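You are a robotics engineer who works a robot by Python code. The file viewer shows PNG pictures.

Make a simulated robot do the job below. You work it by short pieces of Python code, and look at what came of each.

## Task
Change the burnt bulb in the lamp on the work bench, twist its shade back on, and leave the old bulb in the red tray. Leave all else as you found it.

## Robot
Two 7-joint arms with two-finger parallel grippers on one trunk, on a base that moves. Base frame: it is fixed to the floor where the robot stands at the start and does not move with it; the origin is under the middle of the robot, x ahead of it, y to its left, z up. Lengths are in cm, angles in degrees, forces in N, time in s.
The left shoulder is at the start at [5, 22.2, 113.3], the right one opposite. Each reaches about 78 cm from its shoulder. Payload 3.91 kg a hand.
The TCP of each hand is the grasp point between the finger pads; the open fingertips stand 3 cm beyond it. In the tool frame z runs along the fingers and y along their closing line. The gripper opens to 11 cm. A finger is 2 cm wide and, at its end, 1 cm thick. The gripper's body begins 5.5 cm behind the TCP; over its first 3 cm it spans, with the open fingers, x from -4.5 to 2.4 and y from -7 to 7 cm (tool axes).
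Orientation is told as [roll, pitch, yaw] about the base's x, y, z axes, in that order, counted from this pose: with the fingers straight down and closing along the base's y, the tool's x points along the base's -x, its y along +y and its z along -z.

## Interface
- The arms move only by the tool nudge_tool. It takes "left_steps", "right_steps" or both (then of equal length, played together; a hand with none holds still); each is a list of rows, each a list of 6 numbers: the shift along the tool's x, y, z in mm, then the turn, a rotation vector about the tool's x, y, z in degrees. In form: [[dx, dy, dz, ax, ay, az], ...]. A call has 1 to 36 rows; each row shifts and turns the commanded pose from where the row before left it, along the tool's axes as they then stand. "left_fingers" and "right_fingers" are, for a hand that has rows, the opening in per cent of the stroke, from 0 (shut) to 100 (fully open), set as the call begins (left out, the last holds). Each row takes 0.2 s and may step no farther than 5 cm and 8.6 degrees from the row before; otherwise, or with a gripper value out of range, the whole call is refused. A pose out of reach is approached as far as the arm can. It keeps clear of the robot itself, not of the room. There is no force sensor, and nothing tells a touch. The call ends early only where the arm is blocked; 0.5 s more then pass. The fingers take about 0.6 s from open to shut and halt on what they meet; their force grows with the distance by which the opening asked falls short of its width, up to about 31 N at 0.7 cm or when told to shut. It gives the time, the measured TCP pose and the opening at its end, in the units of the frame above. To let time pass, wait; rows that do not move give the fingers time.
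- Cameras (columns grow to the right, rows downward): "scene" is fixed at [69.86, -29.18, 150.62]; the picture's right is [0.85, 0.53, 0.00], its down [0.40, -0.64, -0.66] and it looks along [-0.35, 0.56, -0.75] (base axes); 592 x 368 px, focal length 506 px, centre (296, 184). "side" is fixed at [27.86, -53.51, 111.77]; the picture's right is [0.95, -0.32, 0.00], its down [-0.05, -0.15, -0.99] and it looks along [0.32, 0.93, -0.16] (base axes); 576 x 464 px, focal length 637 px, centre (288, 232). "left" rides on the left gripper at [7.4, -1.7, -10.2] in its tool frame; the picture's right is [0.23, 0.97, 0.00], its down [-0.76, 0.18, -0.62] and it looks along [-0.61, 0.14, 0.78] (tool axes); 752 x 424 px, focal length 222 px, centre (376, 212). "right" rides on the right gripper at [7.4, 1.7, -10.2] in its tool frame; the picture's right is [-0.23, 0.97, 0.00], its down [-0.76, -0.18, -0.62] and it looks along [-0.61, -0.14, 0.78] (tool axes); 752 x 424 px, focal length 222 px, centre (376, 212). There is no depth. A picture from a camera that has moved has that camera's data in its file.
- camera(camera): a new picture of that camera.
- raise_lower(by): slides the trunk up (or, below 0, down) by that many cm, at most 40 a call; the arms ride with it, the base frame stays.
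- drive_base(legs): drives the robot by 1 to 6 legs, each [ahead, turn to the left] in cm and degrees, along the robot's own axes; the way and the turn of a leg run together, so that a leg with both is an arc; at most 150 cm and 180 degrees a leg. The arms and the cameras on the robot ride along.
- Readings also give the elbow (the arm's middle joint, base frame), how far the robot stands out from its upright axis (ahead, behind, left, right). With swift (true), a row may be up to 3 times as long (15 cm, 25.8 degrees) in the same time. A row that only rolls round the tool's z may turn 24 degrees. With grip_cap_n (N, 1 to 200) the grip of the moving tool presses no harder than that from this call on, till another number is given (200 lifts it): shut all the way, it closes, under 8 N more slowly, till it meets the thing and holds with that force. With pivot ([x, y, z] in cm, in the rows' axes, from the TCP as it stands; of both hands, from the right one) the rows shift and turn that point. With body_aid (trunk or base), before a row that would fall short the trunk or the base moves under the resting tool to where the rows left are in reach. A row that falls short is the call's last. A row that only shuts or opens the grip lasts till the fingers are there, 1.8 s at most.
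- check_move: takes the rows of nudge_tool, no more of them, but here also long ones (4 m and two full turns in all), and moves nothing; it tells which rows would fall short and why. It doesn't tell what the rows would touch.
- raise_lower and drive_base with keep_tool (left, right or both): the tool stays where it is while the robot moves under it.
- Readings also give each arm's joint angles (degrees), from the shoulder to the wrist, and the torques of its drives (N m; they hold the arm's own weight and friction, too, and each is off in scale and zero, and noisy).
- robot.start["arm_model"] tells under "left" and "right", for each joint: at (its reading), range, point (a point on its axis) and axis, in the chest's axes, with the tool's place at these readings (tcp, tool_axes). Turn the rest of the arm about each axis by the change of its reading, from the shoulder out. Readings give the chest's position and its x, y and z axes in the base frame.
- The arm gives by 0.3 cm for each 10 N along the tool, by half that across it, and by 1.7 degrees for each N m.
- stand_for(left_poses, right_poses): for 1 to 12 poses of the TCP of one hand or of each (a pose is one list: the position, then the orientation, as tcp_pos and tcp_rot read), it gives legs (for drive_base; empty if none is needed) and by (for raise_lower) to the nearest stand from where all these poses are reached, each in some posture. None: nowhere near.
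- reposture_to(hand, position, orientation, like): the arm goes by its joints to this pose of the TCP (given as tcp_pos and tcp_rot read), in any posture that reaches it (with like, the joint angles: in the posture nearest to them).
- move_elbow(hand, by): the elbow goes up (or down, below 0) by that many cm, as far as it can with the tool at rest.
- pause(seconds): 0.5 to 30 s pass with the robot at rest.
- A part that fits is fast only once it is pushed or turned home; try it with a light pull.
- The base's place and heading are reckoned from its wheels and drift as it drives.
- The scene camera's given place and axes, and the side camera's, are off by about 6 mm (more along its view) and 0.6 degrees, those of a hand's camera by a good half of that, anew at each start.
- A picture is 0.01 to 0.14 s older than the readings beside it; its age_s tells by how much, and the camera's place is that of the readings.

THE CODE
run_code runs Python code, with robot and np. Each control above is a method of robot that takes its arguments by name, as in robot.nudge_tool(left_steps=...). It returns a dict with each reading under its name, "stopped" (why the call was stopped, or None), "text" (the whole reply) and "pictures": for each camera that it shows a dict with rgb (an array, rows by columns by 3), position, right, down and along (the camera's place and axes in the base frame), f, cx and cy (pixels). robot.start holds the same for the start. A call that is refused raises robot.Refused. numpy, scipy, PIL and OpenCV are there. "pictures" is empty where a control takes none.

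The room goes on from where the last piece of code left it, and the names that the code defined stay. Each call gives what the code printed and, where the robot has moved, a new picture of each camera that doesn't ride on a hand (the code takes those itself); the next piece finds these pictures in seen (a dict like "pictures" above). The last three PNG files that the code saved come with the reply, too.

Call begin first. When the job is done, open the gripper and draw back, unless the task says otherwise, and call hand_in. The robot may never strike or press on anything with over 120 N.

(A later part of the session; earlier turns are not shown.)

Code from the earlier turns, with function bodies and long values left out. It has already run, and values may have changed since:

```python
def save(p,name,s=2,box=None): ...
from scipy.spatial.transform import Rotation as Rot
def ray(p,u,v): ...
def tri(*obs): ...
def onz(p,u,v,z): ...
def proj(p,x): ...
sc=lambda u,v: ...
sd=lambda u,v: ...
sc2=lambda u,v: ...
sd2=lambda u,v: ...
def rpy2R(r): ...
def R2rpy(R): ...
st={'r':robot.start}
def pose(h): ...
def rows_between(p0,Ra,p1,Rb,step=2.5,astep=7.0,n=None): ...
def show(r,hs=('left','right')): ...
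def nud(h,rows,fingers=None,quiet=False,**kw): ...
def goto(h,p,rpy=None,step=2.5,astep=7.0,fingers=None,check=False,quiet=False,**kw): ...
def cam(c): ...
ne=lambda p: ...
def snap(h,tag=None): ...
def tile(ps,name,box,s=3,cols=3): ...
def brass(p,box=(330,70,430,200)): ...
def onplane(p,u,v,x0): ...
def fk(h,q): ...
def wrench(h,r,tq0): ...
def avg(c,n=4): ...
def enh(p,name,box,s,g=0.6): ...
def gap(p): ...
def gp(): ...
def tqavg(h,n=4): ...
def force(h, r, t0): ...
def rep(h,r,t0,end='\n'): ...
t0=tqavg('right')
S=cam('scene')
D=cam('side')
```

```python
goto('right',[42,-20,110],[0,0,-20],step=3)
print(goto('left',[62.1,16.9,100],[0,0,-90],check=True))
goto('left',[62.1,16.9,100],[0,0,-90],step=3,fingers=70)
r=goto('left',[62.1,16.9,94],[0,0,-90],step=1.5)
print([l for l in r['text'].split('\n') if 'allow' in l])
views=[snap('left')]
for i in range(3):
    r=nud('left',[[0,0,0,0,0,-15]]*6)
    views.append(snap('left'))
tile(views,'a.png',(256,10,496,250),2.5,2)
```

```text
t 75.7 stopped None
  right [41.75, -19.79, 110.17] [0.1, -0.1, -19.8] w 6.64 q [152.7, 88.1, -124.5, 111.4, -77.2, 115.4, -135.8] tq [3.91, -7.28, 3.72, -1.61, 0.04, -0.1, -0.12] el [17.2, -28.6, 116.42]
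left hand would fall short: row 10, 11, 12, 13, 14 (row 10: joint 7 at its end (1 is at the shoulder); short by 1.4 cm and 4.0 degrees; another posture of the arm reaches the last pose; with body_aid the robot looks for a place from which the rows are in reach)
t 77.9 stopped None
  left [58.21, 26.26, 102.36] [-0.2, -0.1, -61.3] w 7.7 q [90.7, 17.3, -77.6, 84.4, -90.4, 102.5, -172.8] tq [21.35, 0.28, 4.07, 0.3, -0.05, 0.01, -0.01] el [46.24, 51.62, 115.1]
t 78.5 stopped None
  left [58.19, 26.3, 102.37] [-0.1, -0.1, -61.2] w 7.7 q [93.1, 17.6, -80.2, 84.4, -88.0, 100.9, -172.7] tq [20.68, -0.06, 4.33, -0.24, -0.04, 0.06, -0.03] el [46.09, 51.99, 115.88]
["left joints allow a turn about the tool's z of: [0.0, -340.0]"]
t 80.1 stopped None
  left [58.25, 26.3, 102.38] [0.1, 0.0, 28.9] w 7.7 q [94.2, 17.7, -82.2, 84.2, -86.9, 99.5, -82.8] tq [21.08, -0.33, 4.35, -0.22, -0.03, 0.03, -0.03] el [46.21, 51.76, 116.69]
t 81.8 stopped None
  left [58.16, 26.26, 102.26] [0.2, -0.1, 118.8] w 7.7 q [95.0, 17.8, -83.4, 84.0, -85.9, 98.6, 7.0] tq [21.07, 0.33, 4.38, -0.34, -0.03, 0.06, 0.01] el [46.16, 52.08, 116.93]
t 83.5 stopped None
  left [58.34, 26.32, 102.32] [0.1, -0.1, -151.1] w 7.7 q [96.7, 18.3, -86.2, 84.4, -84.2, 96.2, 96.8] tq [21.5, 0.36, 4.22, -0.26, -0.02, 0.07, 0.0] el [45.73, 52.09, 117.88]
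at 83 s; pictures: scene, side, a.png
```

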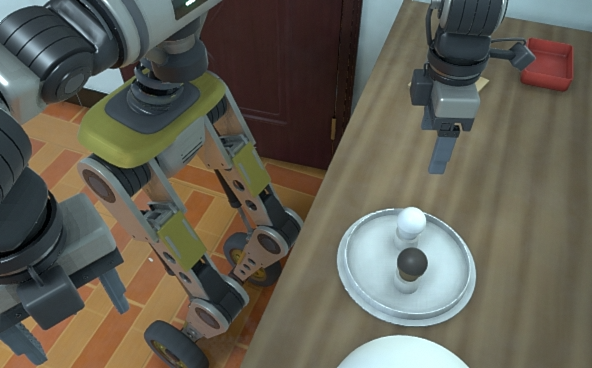

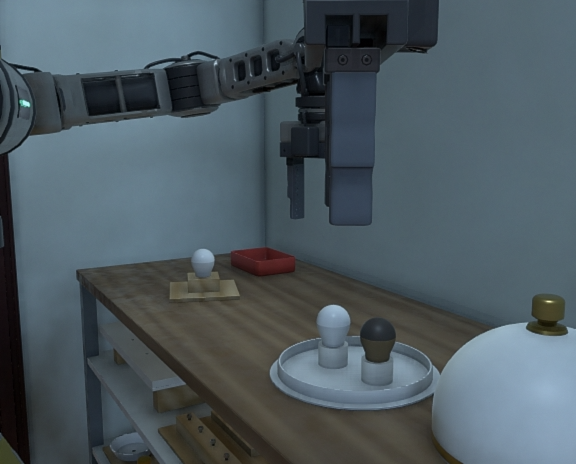

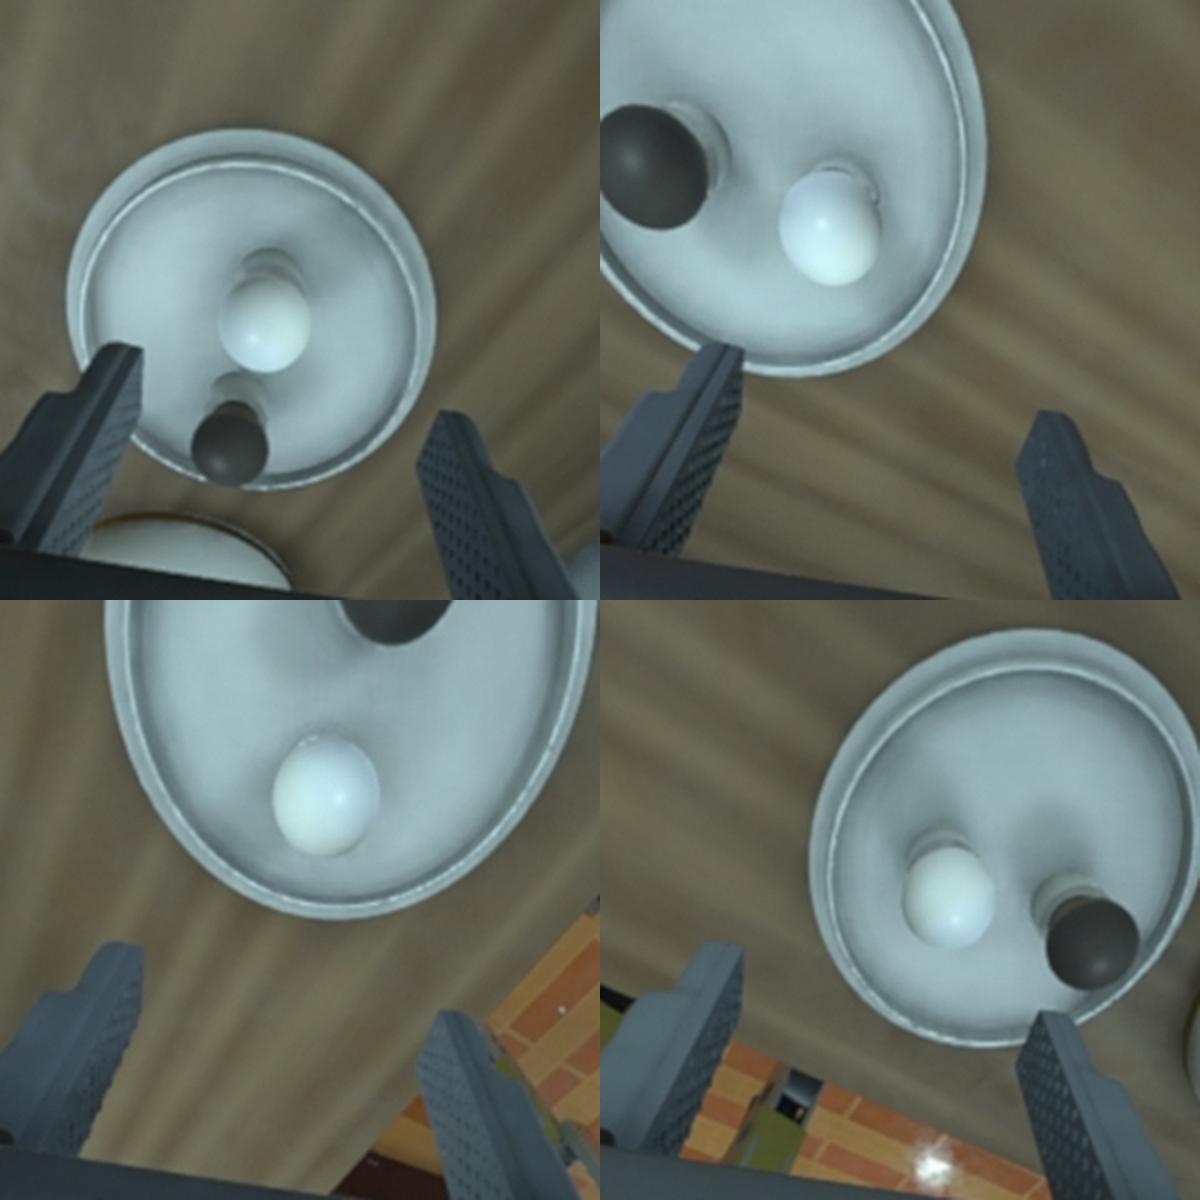

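```python
VA=views
def go(h,p,rpy=None,tol=0.6,**kw):
    r=goto(h,p,rpy,**kw)
    e=np.linalg.norm(np.array(r[h+'_tcp_pos'])-np.array(p))
    if r['stopped'] or e>tol: raise RuntimeError('short by %.2f: %s'%(e,r['text'][:300]))
    return r
go('left',[62.1,16.9,99],[0,0,-140],step=2)
r=go('left',[62.1,16.9,94],[0,0,-140],step=1.5)
print([l for l in r['text'].split('\n') if 'allow' in l])
views=[snap('left')]
for i in range(3):
    r=nud('left',[[0,0,0,0,0,15]]*6)
    views.append(snap('left'))
tile(views,'a.png',(256,10,496,250),2.5,2)
VB=views
```

```text
t 85.2 stopped None
  left [62.06, 16.89, 98.95] [-0.3, -0.1, -140.1] w 7.7 q [94.0, -3.5, -89.1, 55.7, -87.0, 93.1, 100.5] tq [22.69, 0.4, 3.64, 0.15, -0.05, 0.05, -0.02] el [46.46, 40.76, 116.54]
t 86.3 stopped None
  left [62.02, 16.82, 93.98] [0.3, 0.4, -140.1] w 7.7 q [89.2, -3.1, -91.9, 57.1, -90.1, 87.8, 101.5] tq [21.09, -0.43, 3.19, 0.13, -0.11, 0.01, -0.01] el [46.72, 41.29, 114.0]
["left joints allow a turn about the tool's z of: [270.0, -70.0]"]
t 87.9 stopped None
  left [62.05, 16.9, 94.09] [-0.1, 0.2, 129.9] w 7.7 q [89.3, -3.1, -91.8, 57.0, -89.7, 88.0, 11.3] tq [22.78, -0.01, 3.6, -0.3, 0.0, 0.07, -0.05] el [46.72, 41.29, 114.0]
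t 89.7 stopped None
  left [62.09, 16.78, 94.09] [-0.3, -0.2, 40.2] w 7.7 q [89.4, -3.1, -91.7, 56.8, -89.8, 87.9, -78.5] tq [22.58, -0.6, 3.56, -0.13, -0.02, 0.04, -0.1] el [46.4, 41.48, 114.09]
t 91.4 stopped None
  left [62.16, 16.74, 94.0] [0.1, -0.4, -49.6] w 7.7 q [89.2, -3.3, -91.8, 56.4, -89.8, 87.8, -168.7] tq [22.02, -0.37, 3.43, 0.16, -0.06, 0.08, -0.07] el [46.37, 41.08, 113.7]
at 91 s; pictures: scene, side, a.png
```

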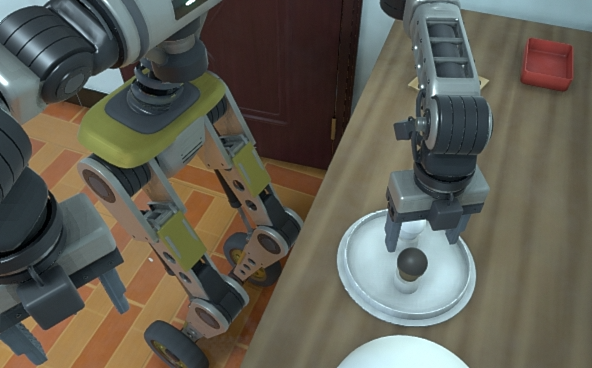

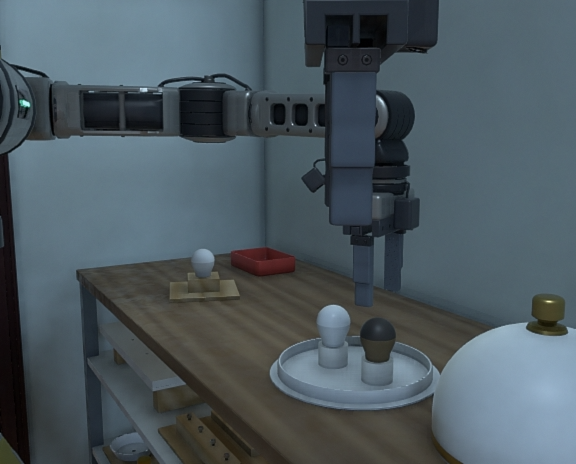

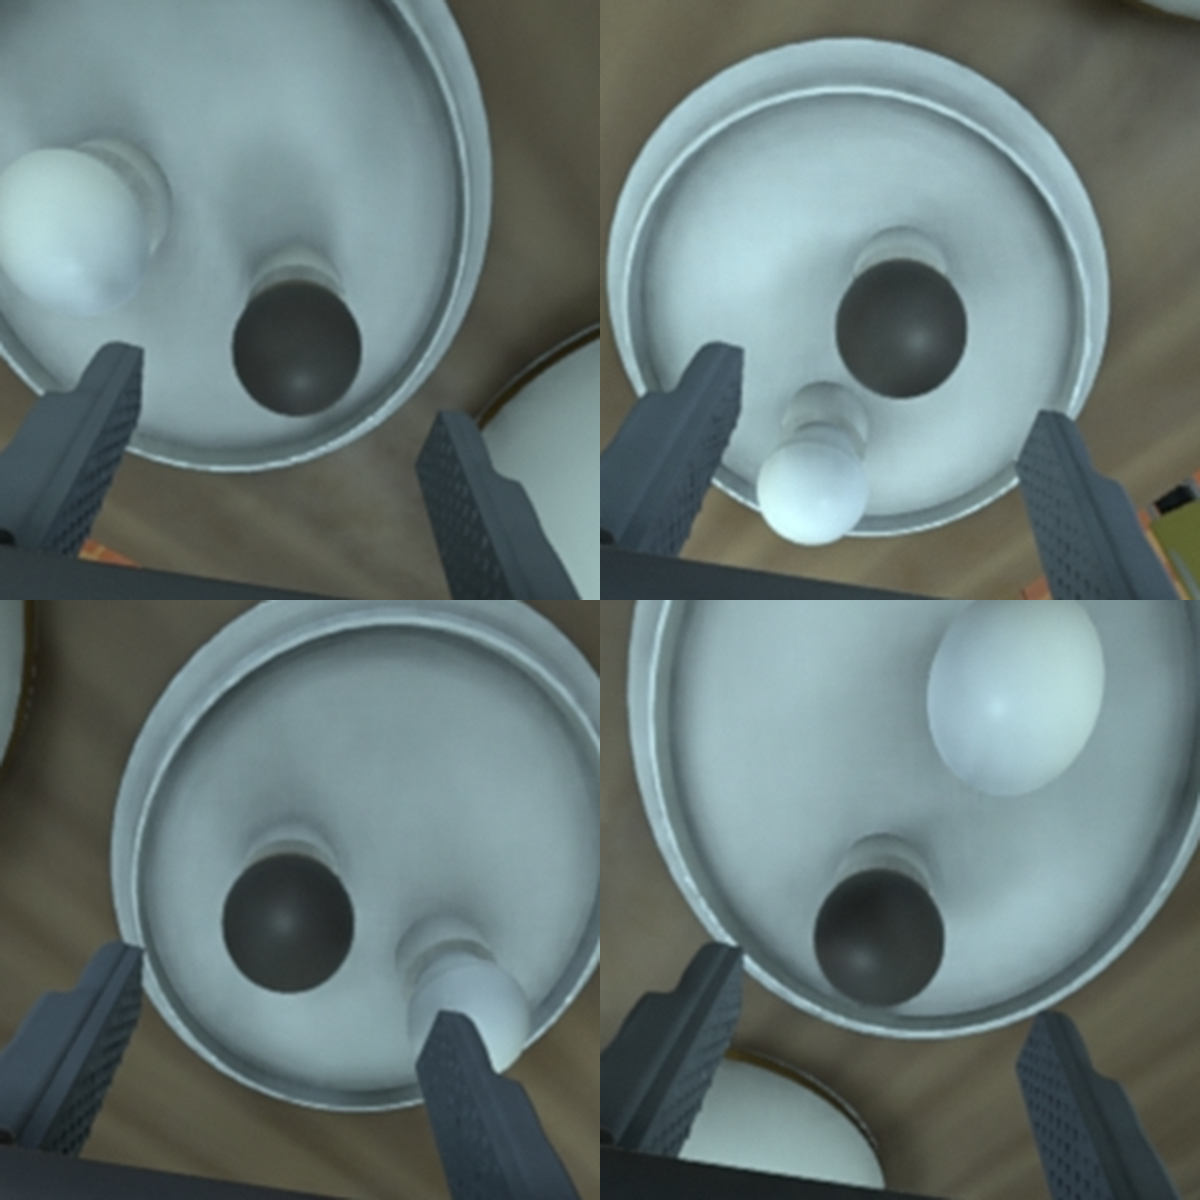

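```python
from scipy.ndimage import map_coordinates, gaussian_filter
from scipy.optimize import least_squares
def edgepts(p,u0,v0,r0,sign,n=48,span=0.25,angs=None,ch=None):
    a=np.asarray(p['rgb'],float);a=a.mean(2) if ch is None else a[...,ch]
    a=gaussian_filter(a,0.6);pts=[]
    for t in (np.linspace(0,2*np.pi,n,endpoint=False) if angs is None else np.radians(angs)):
        rr=np.arange(r0*(1-span),r0*(1+span),0.1);u=u0+rr*np.cos(t);v=v0+rr*np.sin(t)
        g=np.gradient(gaussian_filter(map_coordinates(a,[v-.5,u-.5],order=1),3));g=np.abs(g) if sign==0 else sign*g
        i=np.argmax(g);pts.append((u[i],v[i]))
    return np.array(pts)
def fitsphere(p,u0,v0,r0,sign,**kw):
    pts=edgepts(p,u0,v0,r0,sign,**kw)
    D=np.array([ray(p,u,v)[1] for u,v in pts])
    def res(x):
        d=ray(p,x[0],x[1])[1];return (np.arccos(np.clip(D@d,-1,1))-x[2])*p['f']
    s=least_squares(res,[u0,v0,r0/p['f']],loss='cauchy',f_scale=0.4)
    return s.x[0],s.x[1],s.x[2],float(np.median(np.abs(s.fun)))
obs=[]
for p,(u,v) in zip(VB,[(297,348),(301,328),(288,323),(279,337)]):
    f=fitsphere(p,256+u/2.5,10+v/2.5,26.5,1);print(np.round(f,3),'dist',2.25/np.sin(f[2]));obs.append((p,f[0],f[1]))
B,_=tri(*obs);print(B,_,[onz(*o,86.35) for o in obs])
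print(np.mean([onz(*o,86.35) for o in obs],0))
```

```text
[3.74761e+02 1.50257e+02 1.12000e-01 1.46000e-01] dist 20.043242805052717
[3.76521e+02 1.42554e+02 1.13000e-01 7.00000e-02] dist 19.916215380454954
[3.71443e+02 1.40363e+02 1.13000e-01 9.00000e-02] dist 19.92018312071635
[3.67898e+02 1.46195e+02 1.13000e-01 1.61000e-01] dist 19.987076084231564
[62.06 16.46 85.41] [0.31, 0.37, 0.28, 0.38] [array([62.01, 16.91, 86.35]), array([62.65, 16.46, 86.35]), array([62.09, 16.08, 86.35]), array([61.49, 16.46, 86.35])]
[62.06   16.4775 86.35  ]
at 91 s; pictures: none, as the robot has not moved
```

```python
B=np.array([62.06,16.47])
goto('right',[40,-14,108],[0,0,-10],step=3)
go('left',[B[0],B[1],92.5],[0,0,-45],step=1,fingers=56)
go('left',[B[0],B[1],87.6],[0,0,-45],step=1)
p=snap('left');save(p,'a.png',4,(266,90,486,260));enh(cam('side'),'b.png',(290,250,450,410),6)
print(fitsphere(p,372,180,38,1))
```

```text
t 92.5 stopped None
  right [39.94, -13.97, 107.87] [0.3, 0.0, -9.8] w 6.64 q [149.7, 88.0, -122.9, 124.0, -72.6, 110.6, -132.8] tq [5.14, -7.24, 4.22, -2.56, 0.15, -0.18, -0.11] el [17.38, -28.52, 116.18]
t 93.3 stopped None
  left [62.05, 16.69, 92.41] [0.3, 0.1, -45.0] w 6.19 q [88.7, -3.8, -92.3, 56.0, -90.1, 87.6, -163.9] tq [22.66, -0.86, 3.35, -0.18, 0.07, 0.13, 0.0] el [46.56, 40.57, 112.69]
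t 94.7 stopped None
  left [62.01, 16.31, 87.55] [-0.3, 0.3, -45.1] w 6.19 q [83.9, -5.1, -94.6, 53.2, -92.1, 83.4, -165.1] tq [22.78, -0.46, 3.46, 0.3, -0.06, 0.08, -0.01] el [45.89, 40.16, 110.15]
(np.float64(373.2866596943399), np.float64(187.03702385054845), np.float64(0.15843093332484404), 0.28178231072324667)
at 95 s; pictures: scene, side, a.png, b.png
```

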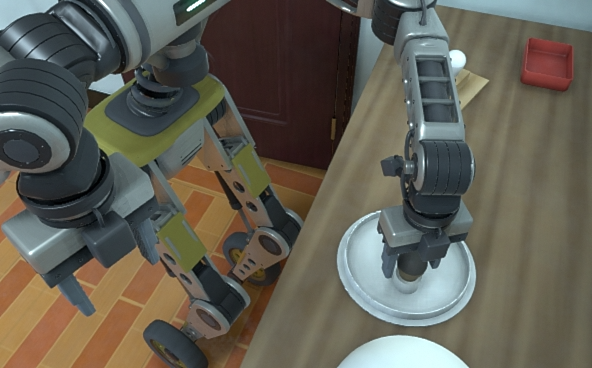

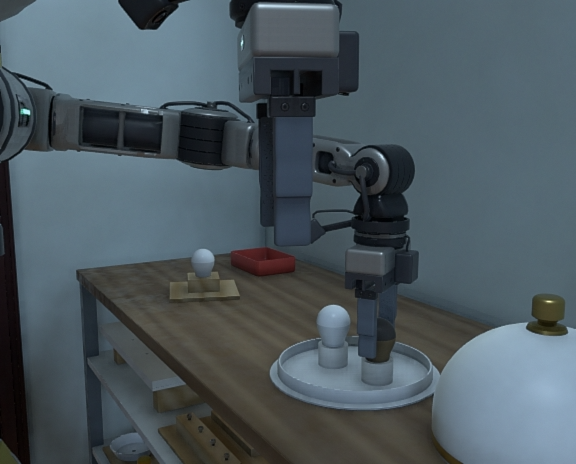

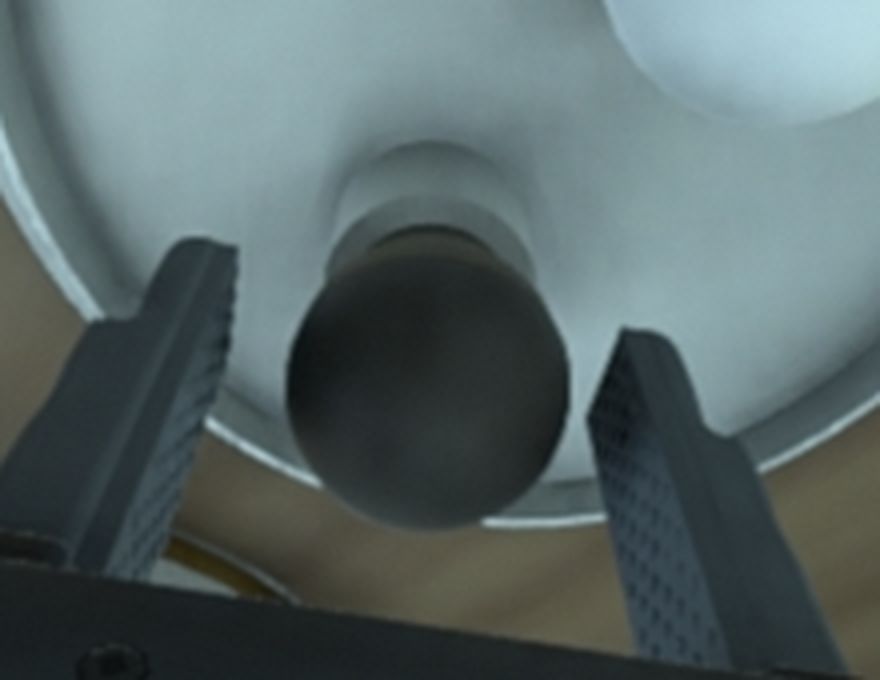

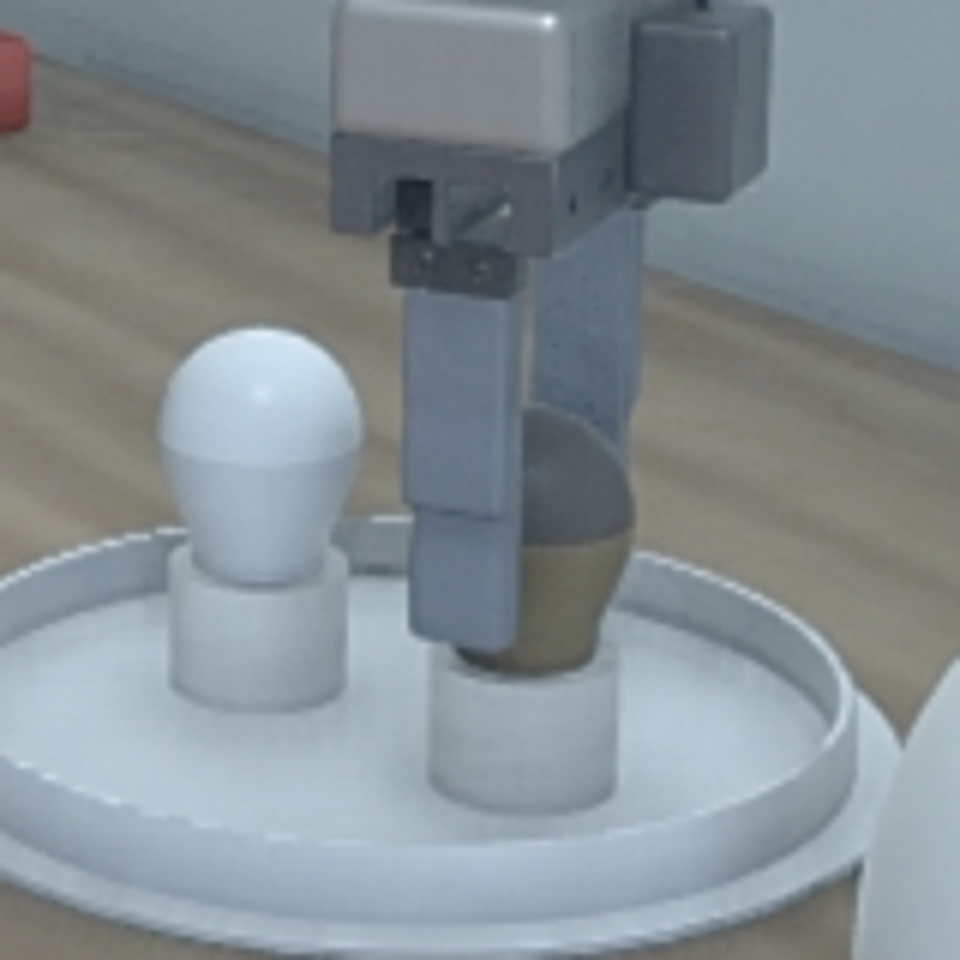

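```python
# nominal camera in the tool frame
def camtool(p):
    R=p['R'];return R.T@(p['position']-p['tcp']),R.T@np.array([p['right'],p['down'],p['along']]).T
allv=VA+VB+[p]
c0=np.mean([camtool(x)[0] for x in allv],0);Cm=Rot.from_matrix([camtool(x)[1] for x in allv]).mean().as_matrix()
print(c0,Cm.T)
fa=[]
for v,lst in zip(VA,[[(231,443,15,1,0),(265,322,18,-1,1)],[(653,166,23,1,0),(830,226,21,-1,1)],[(327,796,22,-1,1)],[(1092,942,18,1,0),(948,896,19,-1,1)]]):
    for (u,w_,r0,sg,idn) in lst:
        if idn==0:
            f=fitsphere(v,256+(u%600)/2.5,10+(w_%600)/2.5,r0,sg);fa.append((v,f,idn));print(np.round(f,3))
for v,(u,w_) in zip(VB,[(297,348),(301,328),(288,323),(279,337)]):
    fa.append((v,fitsphere(v,256+u/2.5,10+w_/2.5,26.5,1),0))
pg=p;fg=fitsphere(p,373,187,35,1)
def camcorr(p,x):
    # x: 6 offsets in the camera's own axes
    M=np.array([p['right'],p['down'],p['along']]).T;M2=M@Rot.from_rotvec(np.radians(x[3:6])).as_matrix()
    q=dict(p);q['position']=p['position']+M@x[:3];q['right'],q['down'],q['along']=M2.T;return q
def res(x):
    out=list(x[:3]/0.35)+list(x[3:6]/0.35)+[(x[8]-86.33)/0.15,(x[9]-2.21)/0.03]
    for v,f,idn in fa:
        q=camcorr(v,x);uv=proj(q,x[6:9]);d=np.linalg.norm(x[6:9]-q['position'])
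        out+=list((uv-np.array(f[:2]))/(0.12*222/d))+[(x[9]/np.sin(f[2])-d)/0.2]
    return out
s=least_squares(res,[0,0,0,0,0,0,62.06,16.47,86.3,2.2]);print(s.x.round(2),np.round(s.fun,1))
XL=s.x[:6].copy();RB=s.x[9]
def globe_tool(p,f):
    q=camcorr(dict(position=c0,right=Cm[:,0],down=Cm[:,1],along=Cm[:,2],f=p['f'],cx=p['cx'],cy=p['cy']),XL)
    o,d=ray(q,f[0],f[1]);return (o+d*RB/np.sin(f[2])).round(2)
print('globe in tool',globe_tool(pg,fg),[globe_tool(v,f) for v,f,_ in fa[-4:]])
```

```text
[  7.40884888  -1.76828165 -10.12681251] [[ 2.27110319e-01  9.73868825e-01 -6.43180726e-04]
 [-7.61541020e-01  1.77182844e-01 -6.23427234e-01]
 [-6.07022387e-01  1.42076567e-01  7.81881110e-01]]
[3.48218e+02 1.89279e+02 6.90000e-02 2.71000e-01]
[2.76629e+02 7.81730e+01 7.70000e-02 7.80000e-02]
[4.52383e+02 1.48004e+02 7.30000e-02 2.35000e-01]
[ 2.600e-01  2.300e-01 -2.000e-02 -5.400e-01  1.700e-01 -1.000e-02
  6.204e+01  1.647e+01  8.630e+01  2.190e+00] [ 0.8  0.7 -0.1 -1.5  0.5 -0.  -0.2 -0.5  0.1  0.8  0.3  0.3  0.6 -0.2
 -0.1  0.6 -0.3 -0.3 -1.   0.5  0.3  0.5  0.1 -0.4 -1.3  0.1  0.3 -0.1
 -0. ]
globe in tool [-0.03  0.11  1.41] [array([-0.31,  0.26,  7.62]), array([0.33, 0.27, 7.75]), array([ 0.39, -0.18,  7.81]), array([-0.12, -0.37,  7.69])]
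at 95 s; pictures: none, as the robot has not moved
```

```python
r=nud('left',[[0,1,0,0,0,0]],quiet=True)
tl0=tqavg('left',5)
def goodpos():
    D=cam('side');f=fitsphere(D,333.7,321.5,17,0,angs=np.arange(180,361,6));return round(f[0],2),round(f[1],2)
print(goodpos())
r=nud('left',[[0,0,0,0,0,0]]*5,fingers=0,grip_cap_n=15,quiet=True);rep('left',r,tl0)
r=robot.pause(seconds=0.5);st['r']=r;rep('left',r,tl0);print(goodpos())
GOLD=snap('left');print(globe_tool(GOLD,fitsphere(GOLD,372,187,35,0,angs=list(range(-140,-40,5))+list(range(40,140,5)))))
OLD0=(r['left_tcp_pos'],r['left_tcp_rot'])
for i in range(5):
    r=nud('left',[[0,0,0,0,0,-2]]*2,quiet=True);w=rep('left',r,tl0,end=' ');g=goodpos();print(g)
    if abs(g[0]-333.7)>3: break
enh(cam('side'),'b.png',(260,250,450,425),5)
```

```text
(np.float64(333.47), np.float64(321.4))
[62.05, 16.44, 87.6] [-0.2, 0.1, -45.1] 4.35 F [ 0.15 -0.02  0.33] Mz -0.0
[62.05, 16.44, 87.6] [-0.2, 0.1, -45.1] 4.35 F [ 0.53 -0.01 -0.38] Mz -0.01
(np.float64(333.49), np.float64(321.4))
[ 0.49 -0.04  0.85]
[62.04, 16.44, 87.6] [-0.2, 0.2, -41.9] 4.35 F [-0.1   0.39  0.02] Mz 0.24 (np.float64(333.49), np.float64(321.4))
[62.06, 16.45, 87.6] [-0.2, 0.4, -37.5] 4.35 F [ 1.51  0.96 -0.04] Mz 0.2 (np.float64(333.51), np.float64(321.44))
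[62.06, 16.45, 87.61] [-0.2, 0.3, -33.4] 4.35 F [0.09 0.73 0.09] Mz 0.17 (np.float64(333.51), np.float64(321.43))
[62.06, 16.45, 87.62] [-0.1, 0.2, -29.4] 4.35 F [-1.27  1.06  5.6 ] Mz 0.11 (np.float64(333.49), np.float64(321.42))
[62.14, 16.48, 87.62] [-0.2, 0.3, -25.6] 4.35 F [-0.47 -0.53  3.99] Mz 0.12 (np.float64(332.01), np.float64(321.94))
at 104 s; pictures: scene, side, b.png
```

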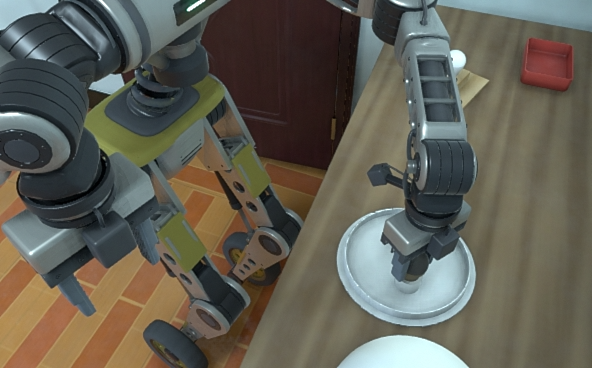

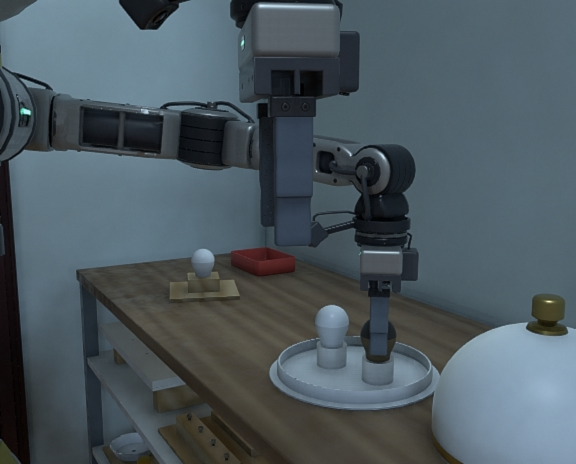

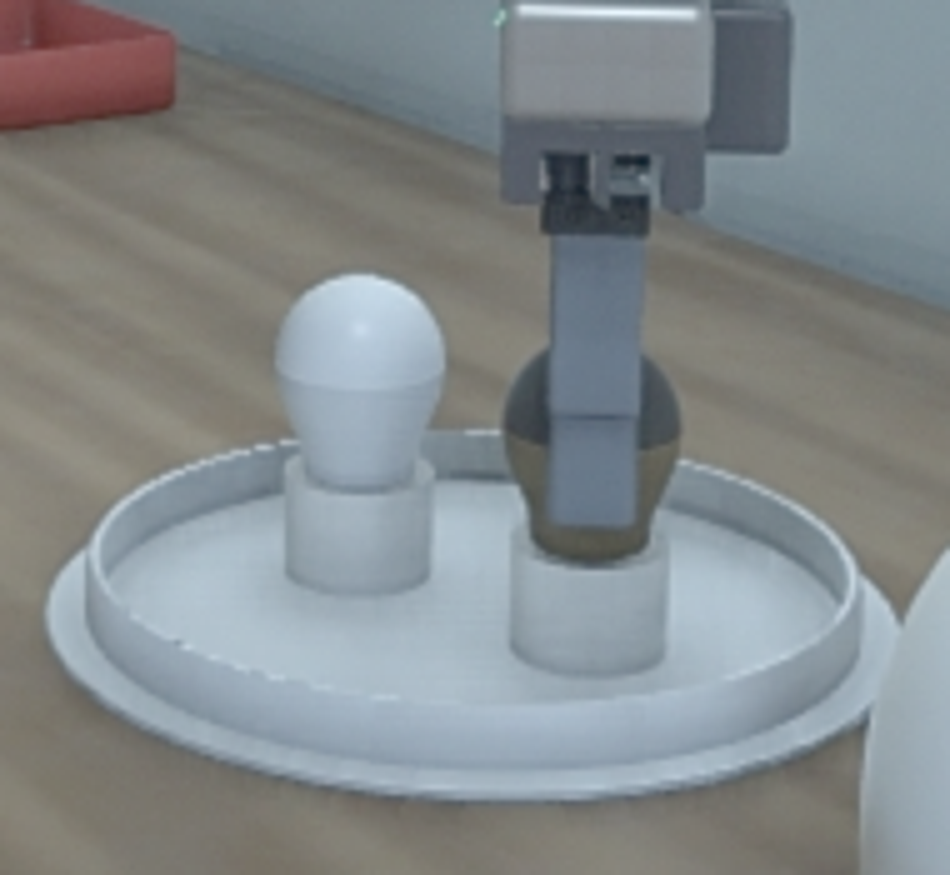

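```python
def goodpos(u=[332.0,321.9]):
    D=cam('side');f=fitsphere(D,u[0],u[1],17,0,angs=np.arange(180,361,6))
    return [round(float(f[0]),2),round(float(f[1]),2)]
def turn(h,t0,w,deg,Ft,pitch,nrows=2,klat=0.08,kz=0.22,quiet=False):
    # deg>0: anticlockwise from above. Ft: wanted vertical force of the hand on the thing (down<0). pitch in mm a turn
    p0,R=pose(h)
    d=np.array([-np.clip(w[0]*klat*(abs(w[0])>1),-.6,.6),-np.clip(w[1]*klat*(abs(w[1])>1),-.6,.6),np.clip((Ft-w[2])*kz,-1.5,1.5)+pitch*deg/360])
    rows=[]
    for i in range(nrows):
        dd=R.T@d/nrows;rows.append([float(x) for x in dd]+[0,0,-deg/nrows]);R=R@Rot.from_rotvec([0,0,np.radians(-deg/nrows)]).as_matrix()
    r=nud(h,rows,quiet=True);w=rep(h,r,t0,end=' ');print('j7',r[h+'_joint angles'][6],end=' ');return r,w
r,w=turn('left',tl0,w,0,-3,3.0,1);print(goodpos())
for i in range(8):
    r,w=turn('left',tl0,w,10,-3,3.0);g=goodpos();print(g)
    if abs(g[0]-332)>3: break
enh(cam('side'),'b.png',(260,250,450,425),5)
```

```text
[62.12, 16.47, 87.62] [-0.2, 0.3, -25.4] 4.35 F [ 0.08 -1.85  0.05] Mz 0.07 j7 -145.8 [331.96, 321.88]
[62.11, 16.46, 87.63] [-0.2, 0.2, -15.3] 4.35 F [-1.41 -2.08 -1.63] Mz 0.09 j7 -135.5 [331.9, 321.96]
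[62.11, 16.45, 87.64] [-0.1, 0.0, -5.0] 4.35 F [-2.26 -2.14 -3.88] Mz 0.04 j7 -125.1 [331.92, 321.94]
[62.1, 16.45, 87.65] [-0.1, -0.1, 4.7] 4.35 F [-0.45 -1.59 -3.32] Mz 0.04 j7 -115.3 [331.91, 321.92]
[62.1, 16.44, 87.66] [-0.2, -0.1, 14.8] 4.35 F [-0.48 -1.6  -3.56] Mz 0.05 j7 -105.2 [331.93, 321.92]
[62.1, 16.45, 87.67] [-0.3, 0.1, 25.0] 4.35 F [-2.81  0.7  -2.46] Mz 0.04 j7 -95.0 [331.96, 321.98]
[62.18, 16.49, 87.69] [-0.1, 0.2, 34.7] 4.35 F [-2.11  0.9  -3.25] Mz 0.06 j7 -85.3 [332.02, 322.02]
[62.17, 16.5, 87.7] [-0.3, 0.1, 45.0] 4.35 F [-0.85  2.46 -2.55] Mz 0.05 j7 -75.0 [331.86, 321.57]
[62.19, 16.49, 87.7] [-0.1, 0.3, 54.9] 4.35 F [ 1.77  1.07 -3.24] Mz 0.09 j7 -65.2 [331.89, 321.6]
at 110 s; pictures: scene, side, b.png
```

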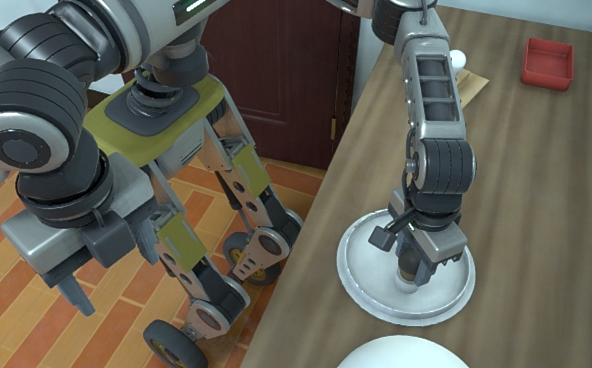

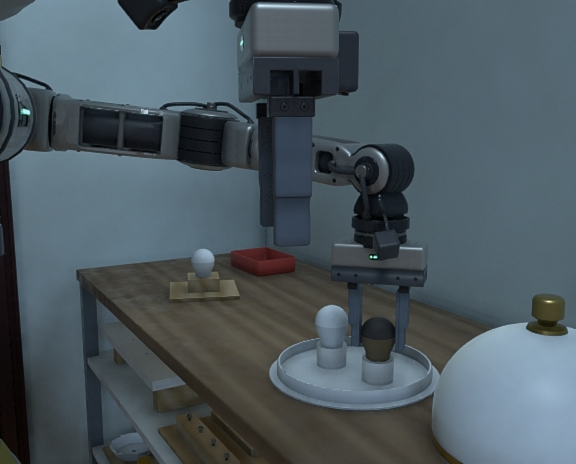

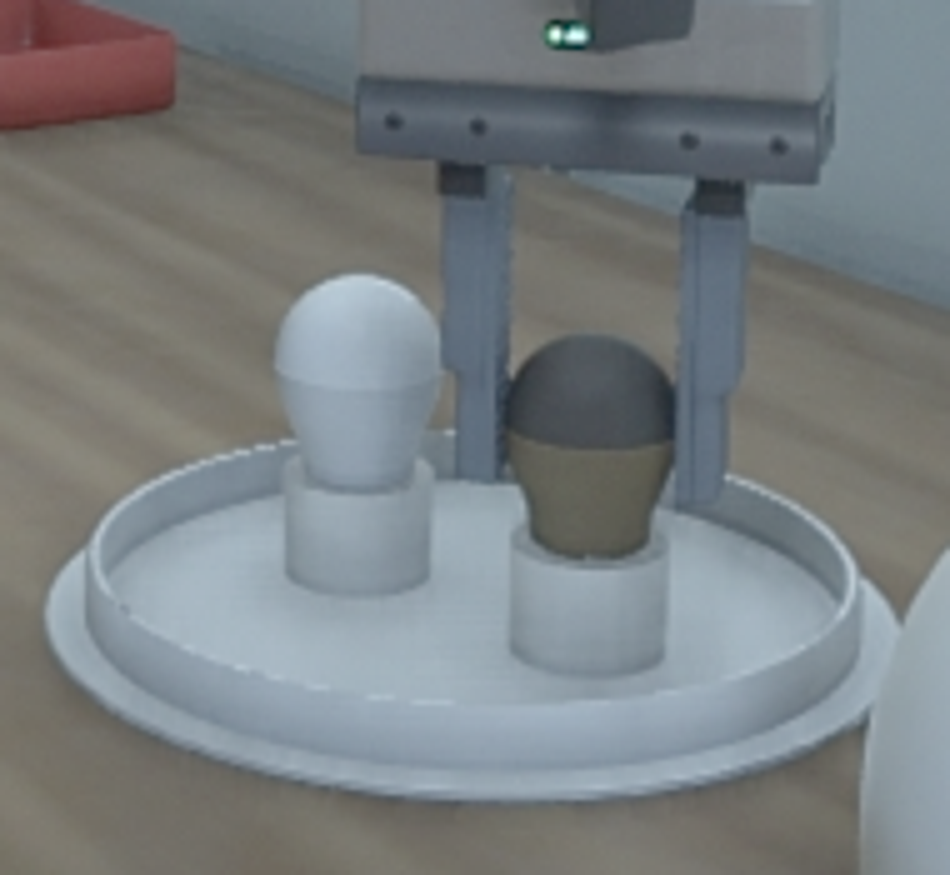

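```python
tot=100
while st['r']['left_joint angles'][6]<148:
    r,w=turn('left',tl0,w,18,-2.5,3.6);tot+=18;g=goodpos();print(g,tot)
    if abs(g[0]-332)>3 or abs(w[5])>0.3: break
enh(cam('side'),'b.png',(260,250,450,425),5)
```

```text
[62.18, 16.49, 87.72] [-0.1, 0.2, 72.8] 4.35 F [-0.68  2.51 -3.1 ] Mz 0.06 j7 -47.1 [331.92, 321.83] 118
[62.19, 16.49, 87.74] [-0.1, 0.1, 90.9] 4.35 F [-0.88  2.32 -2.62] Mz 0.04 j7 -29.1 [331.98, 321.97] 136
[62.11, 16.42, 87.8] [0.0, 0.0, 108.9] 4.35 F [-1.09  2.66 -0.29] Mz 0.04 j7 -11.2 [331.87, 321.82] 154
[62.12, 16.43, 87.81] [0.1, 0.0, 127.0] 4.35 F [ 0.81  0.44 -3.21] Mz 0.04 j7 6.6 [331.85, 321.85] 172
[62.13, 16.43, 87.83] [0.1, 0.1, 144.7] 4.35 F [-1.69 -0.52 -1.72] Mz 0.04 j7 24.6 [331.86, 321.86] 190
[62.12, 16.43, 87.85] [-0.1, 0.0, 162.9] 4.35 F [-2.2  -1.47 -1.4 ] Mz 0.03 j7 42.9 [331.84, 321.87] 208
[62.19, 16.55, 87.84] [0.1, -0.2, -179.1] 4.35 F [ 0.92 -1.19 -3.54] Mz -0.04 j7 60.7 [331.79, 321.77] 226
[62.19, 16.55, 87.86] [0.0, 0.1, -161.3] 4.35 F [-1.59 -1.15 -4.39] Mz 0.06 j7 78.6 [331.83, 321.85] 244
[62.18, 16.56, 87.88] [0.1, -0.1, -143.0] 4.35 F [-1.73 -1.96 -4.75] Mz 0.06 j7 96.9 [331.93, 322.0] 262
[62.18, 16.56, 87.89] [0.1, 0.1, -125.1] 4.35 F [-1.14 -0.71 -4.99] Mz 0.05 j7 114.8 [331.77, 321.58] 280
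[62.16, 16.57, 87.96] [-0.1, 0.2, -107.2] 4.35 F [-0.62 -0.61 -3.14] Mz 0.05 j7 132.6 [331.9, 321.93] 298
[62.15, 16.57, 87.98] [0.0, 0.0, -89.1] 4.34 F [-1.83 -0.34 -2.96] Mz 0.04 j7 150.8 [331.87, 321.86] 316
at 120 s; pictures: scene, side, b.png
```

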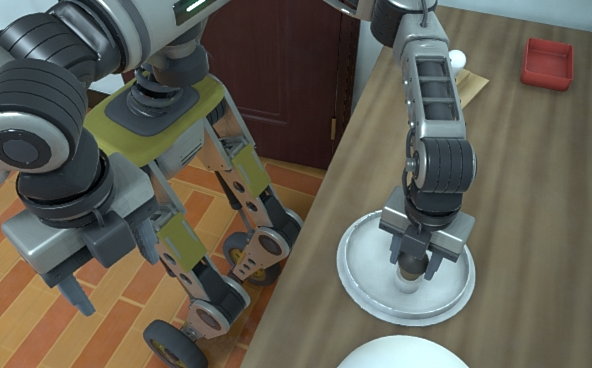

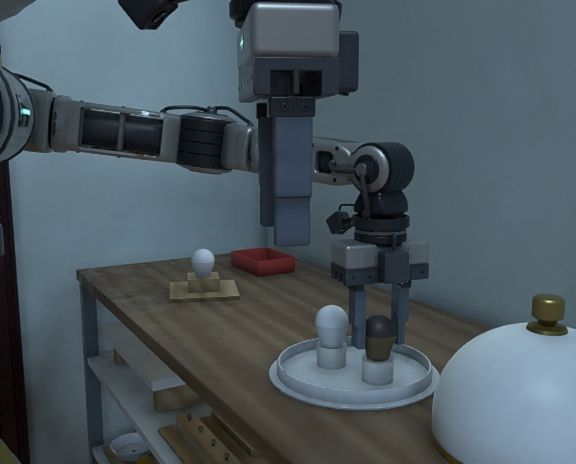

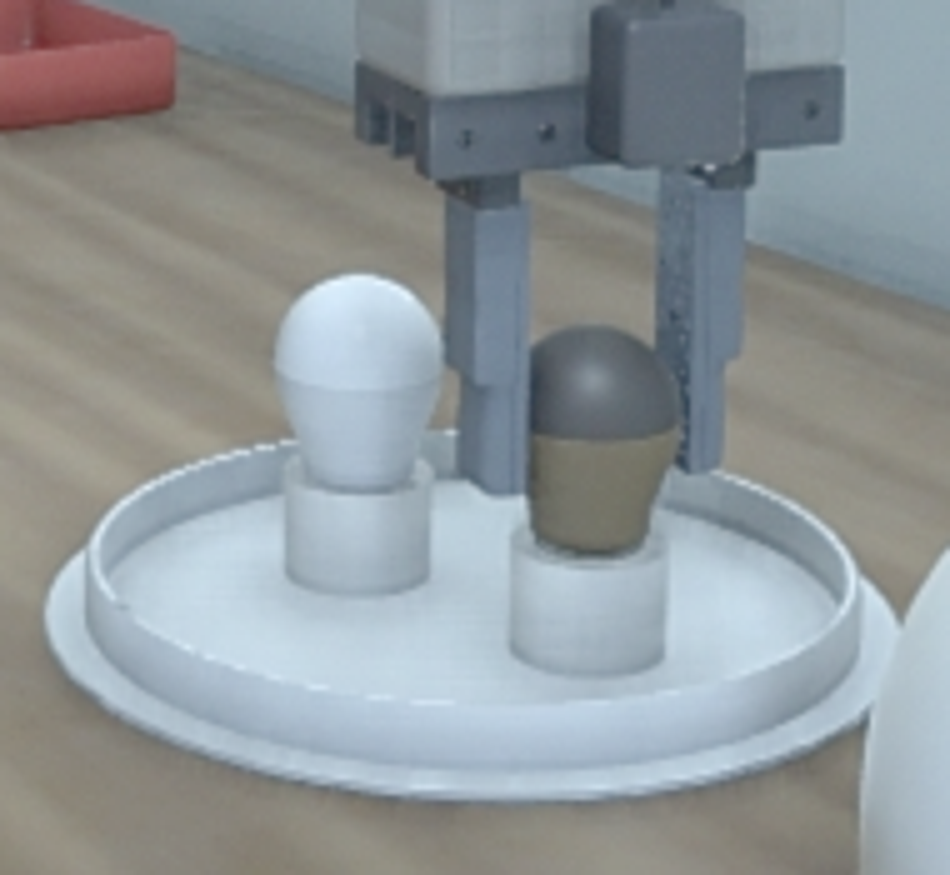

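```python
def pulltest(h,t0,lim=3.0,n=6,step=1.0):
    k=0;free=True
    for i in range(n):
        r=nud(h,[[0,0,-step,0,0,0]],quiet=True);k+=1;w=rep(h,r,t0)
        if w[2]>lim: free=False;break
    return free,k,w
free,k,w=pulltest('left',tl0);print(free,k,goodpos())
def regrip(h,deg,xy,z,cap=15,op=54):
    # opens, turns by deg (anticlockwise from above >0), centres, shuts
    nud(h,[[0,0,0,0,0,0]]*2,fingers=op,quiet=True)
    n=int(np.ceil(abs(deg)/20));r=nud(h,[[0,0,0,0,0,-deg/n]]*n,quiet=True)
    r=goto(h,[xy[0],xy[1],z],[0,0,r[h+'_tcp_rot'][2]],quiet=True)
    t0=tqavg(h,4)
    r=nud(h,[[0,0,0,0,0,0]]*5,fingers=0,grip_cap_n=cap,quiet=True);w=rep(h,r,t0)
    return t0,w
if not free:
    r=nud('left',[[0,0,1.0,0,0,0]],quiet=True);rep('left',r,tl0)
    B=np.array([62.14,16.5])
    tl0,w=regrip('left',-315,B,87.95);print(goodpos(),st['r']['left_joint angles'])
```

```text
[62.15, 16.57, 87.98] [0.0, 0.0, -89.1] 4.34 F [-2.64  0.64  2.33] Mz 0.05
[62.15, 16.57, 87.98] [0.0, 0.0, -89.1] 4.34 F [-2.16  0.72  5.58] Mz 0.01
False 2 [331.89, 321.88]
[62.14, 16.57, 87.98] [0.0, -0.1, -89.1] 4.34 F [ 0.35 -0.34  2.34] Mz -0.04
[62.03, 16.5, 87.9] [0.3, 0.0, -44.0] 4.36 F [-2.1  -1.04 -0.38] Mz 0.02
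[331.74, 321.87] [84.6, -4.7, -95.2, 54.1, -91.9, 83.1, -163.5]
at 130 s; pictures: scene, side
```

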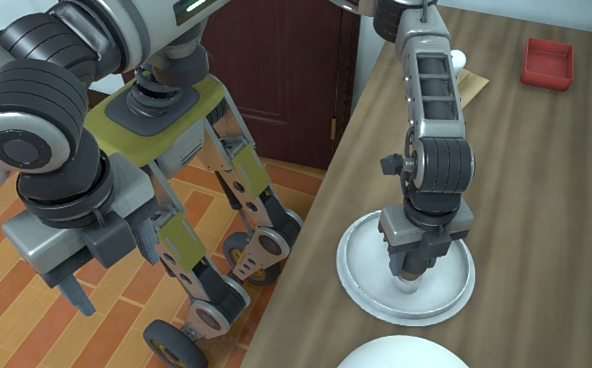

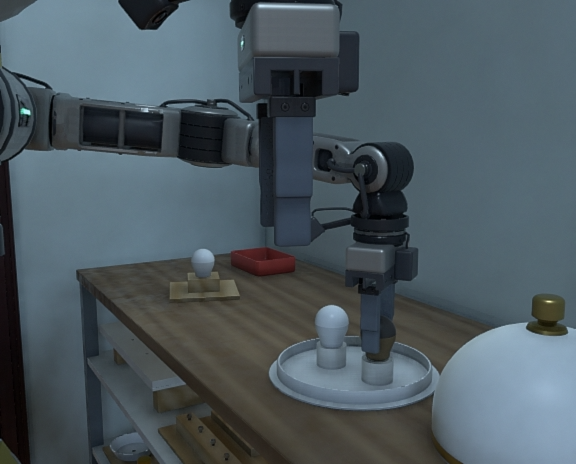

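```python
while st['r']['left_joint angles'][6]<148:
    r,w=turn('left',tl0,w,20,-2.0,3.6);tot+=20;g=goodpos();print(g,tot)
    if abs(g[0]-332)>3 or abs(w[5])>0.3: break
free,k,w=pulltest('left',tl0);print(free,k,goodpos())
enh(cam('side'),'b.png',(260,250,450,425),5)
```

```text
[62.02, 16.48, 87.92] [0.3, -0.2, -24.2] 4.36 F [-1.08 -0.65 -3.01] Mz 0.03 j7 -143.9 [331.73, 321.93] 336
[62.03, 16.46, 87.94] [0.3, 0.0, -4.0] 4.36 F [ 2.18 -1.47 -1.05] Mz 0.03 j7 -124.1 [331.71, 321.85] 356
[62.02, 16.44, 87.96] [0.1, 0.0, 16.1] 4.36 F [-0.   -0.64 -3.01] Mz 0.04 j7 -103.6 [331.73, 321.86] 376
[62.07, 16.42, 87.97] [0.1, -0.2, 35.9] 4.36 F [-2.5   1.13 -3.27] Mz 0.05 j7 -83.7 [331.81, 321.99] 396
[62.08, 16.4, 87.99] [0.1, -0.3, 56.1] 4.36 F [-2.47  1.72 -1.21] Mz 0.05 j7 -63.6 [331.67, 321.7] 416
[62.1, 16.4, 88.01] [0.2, -0.1, 76.0] 4.36 F [-1.69  1.38 -1.31] Mz 0.05 j7 -44.0 [331.72, 321.86] 436
[62.22, 16.43, 88.15] [0.1, -0.1, 96.2] 4.36 F [-0.52 -0.84 -3.56] Mz 0.04 j7 -24.0 [331.84, 322.16] 456
[62.25, 16.44, 88.16] [0.0, -0.1, 115.8] 4.36 F [ 0.02 -0.71 -3.76] Mz 0.05 j7 -4.5 [331.69, 321.93] 476
[62.26, 16.46, 88.19] [0.1, -0.1, 136.0] 4.36 F [-1.22  0.18 -1.07] Mz 0.03 j7 15.8 [331.65, 321.9] 496
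[62.16, 16.43, 88.09] [0.1, 0.0, 155.9] 4.36 F [-1.7  -1.36 -1.19] Mz -0.0 j7 35.9 [331.67, 321.87] 516
[62.16, 16.45, 88.11] [0.1, 0.1, 175.8] 4.36 F [-2.92 -1.55 -0.24] Mz 0.02 j7 55.9 [331.64, 321.8] 536
[62.15, 16.47, 88.13] [0.3, 0.2, -163.9] 4.36 F [-2.75 -1.43 -2.74] Mz 0.02 j7 76.2 [331.67, 321.88] 556
[62.12, 16.51, 88.17] [0.2, 0.4, -144.0] 4.36 F [-2.93  0.79 -1.03] Mz 0.02 j7 96.5 [331.69, 321.94] 576
[62.1, 16.52, 88.19] [0.3, 0.2, -124.0] 4.36 F [-3.47 -1.59 -0.97] Mz 0.01 j7 116.5 [331.66, 321.82] 596
[62.09, 16.52, 88.21] [0.1, 0.2, -103.8] 4.36 F [ 0.69 -2.35 -3.41] Mz 0.04 j7 136.1 [331.74, 322.03] 616
[62.07, 16.52, 88.22] [0.1, 0.3, -84.0] 4.36 F [ 0.06 -3.17 -3.33] Mz 0.04 j7 156.1 [331.77, 322.06] 636
[62.07, 16.46, 88.2] [0.2, 0.3, -83.9] 4.36 F [-1.06 -2.32 -0.28] Mz 0.04
[62.07, 16.46, 88.2] [0.2, 0.3, -83.9] 4.36 F [-0.55 -3.04 -1.26] Mz 0.02
[62.07, 16.45, 88.2] [0.1, 0.3, -83.9] 4.36 F [-1.67 -2.15  1.69] Mz 0.03
[62.17, 16.46, 88.38] [0.1, 0.2, -84.1] 4.36 F [ 0.26 -0.64  6.33] Mz -0.06
False 4 [332.5, 321.7]
at 144 s; pictures: scene, side, b.png
```

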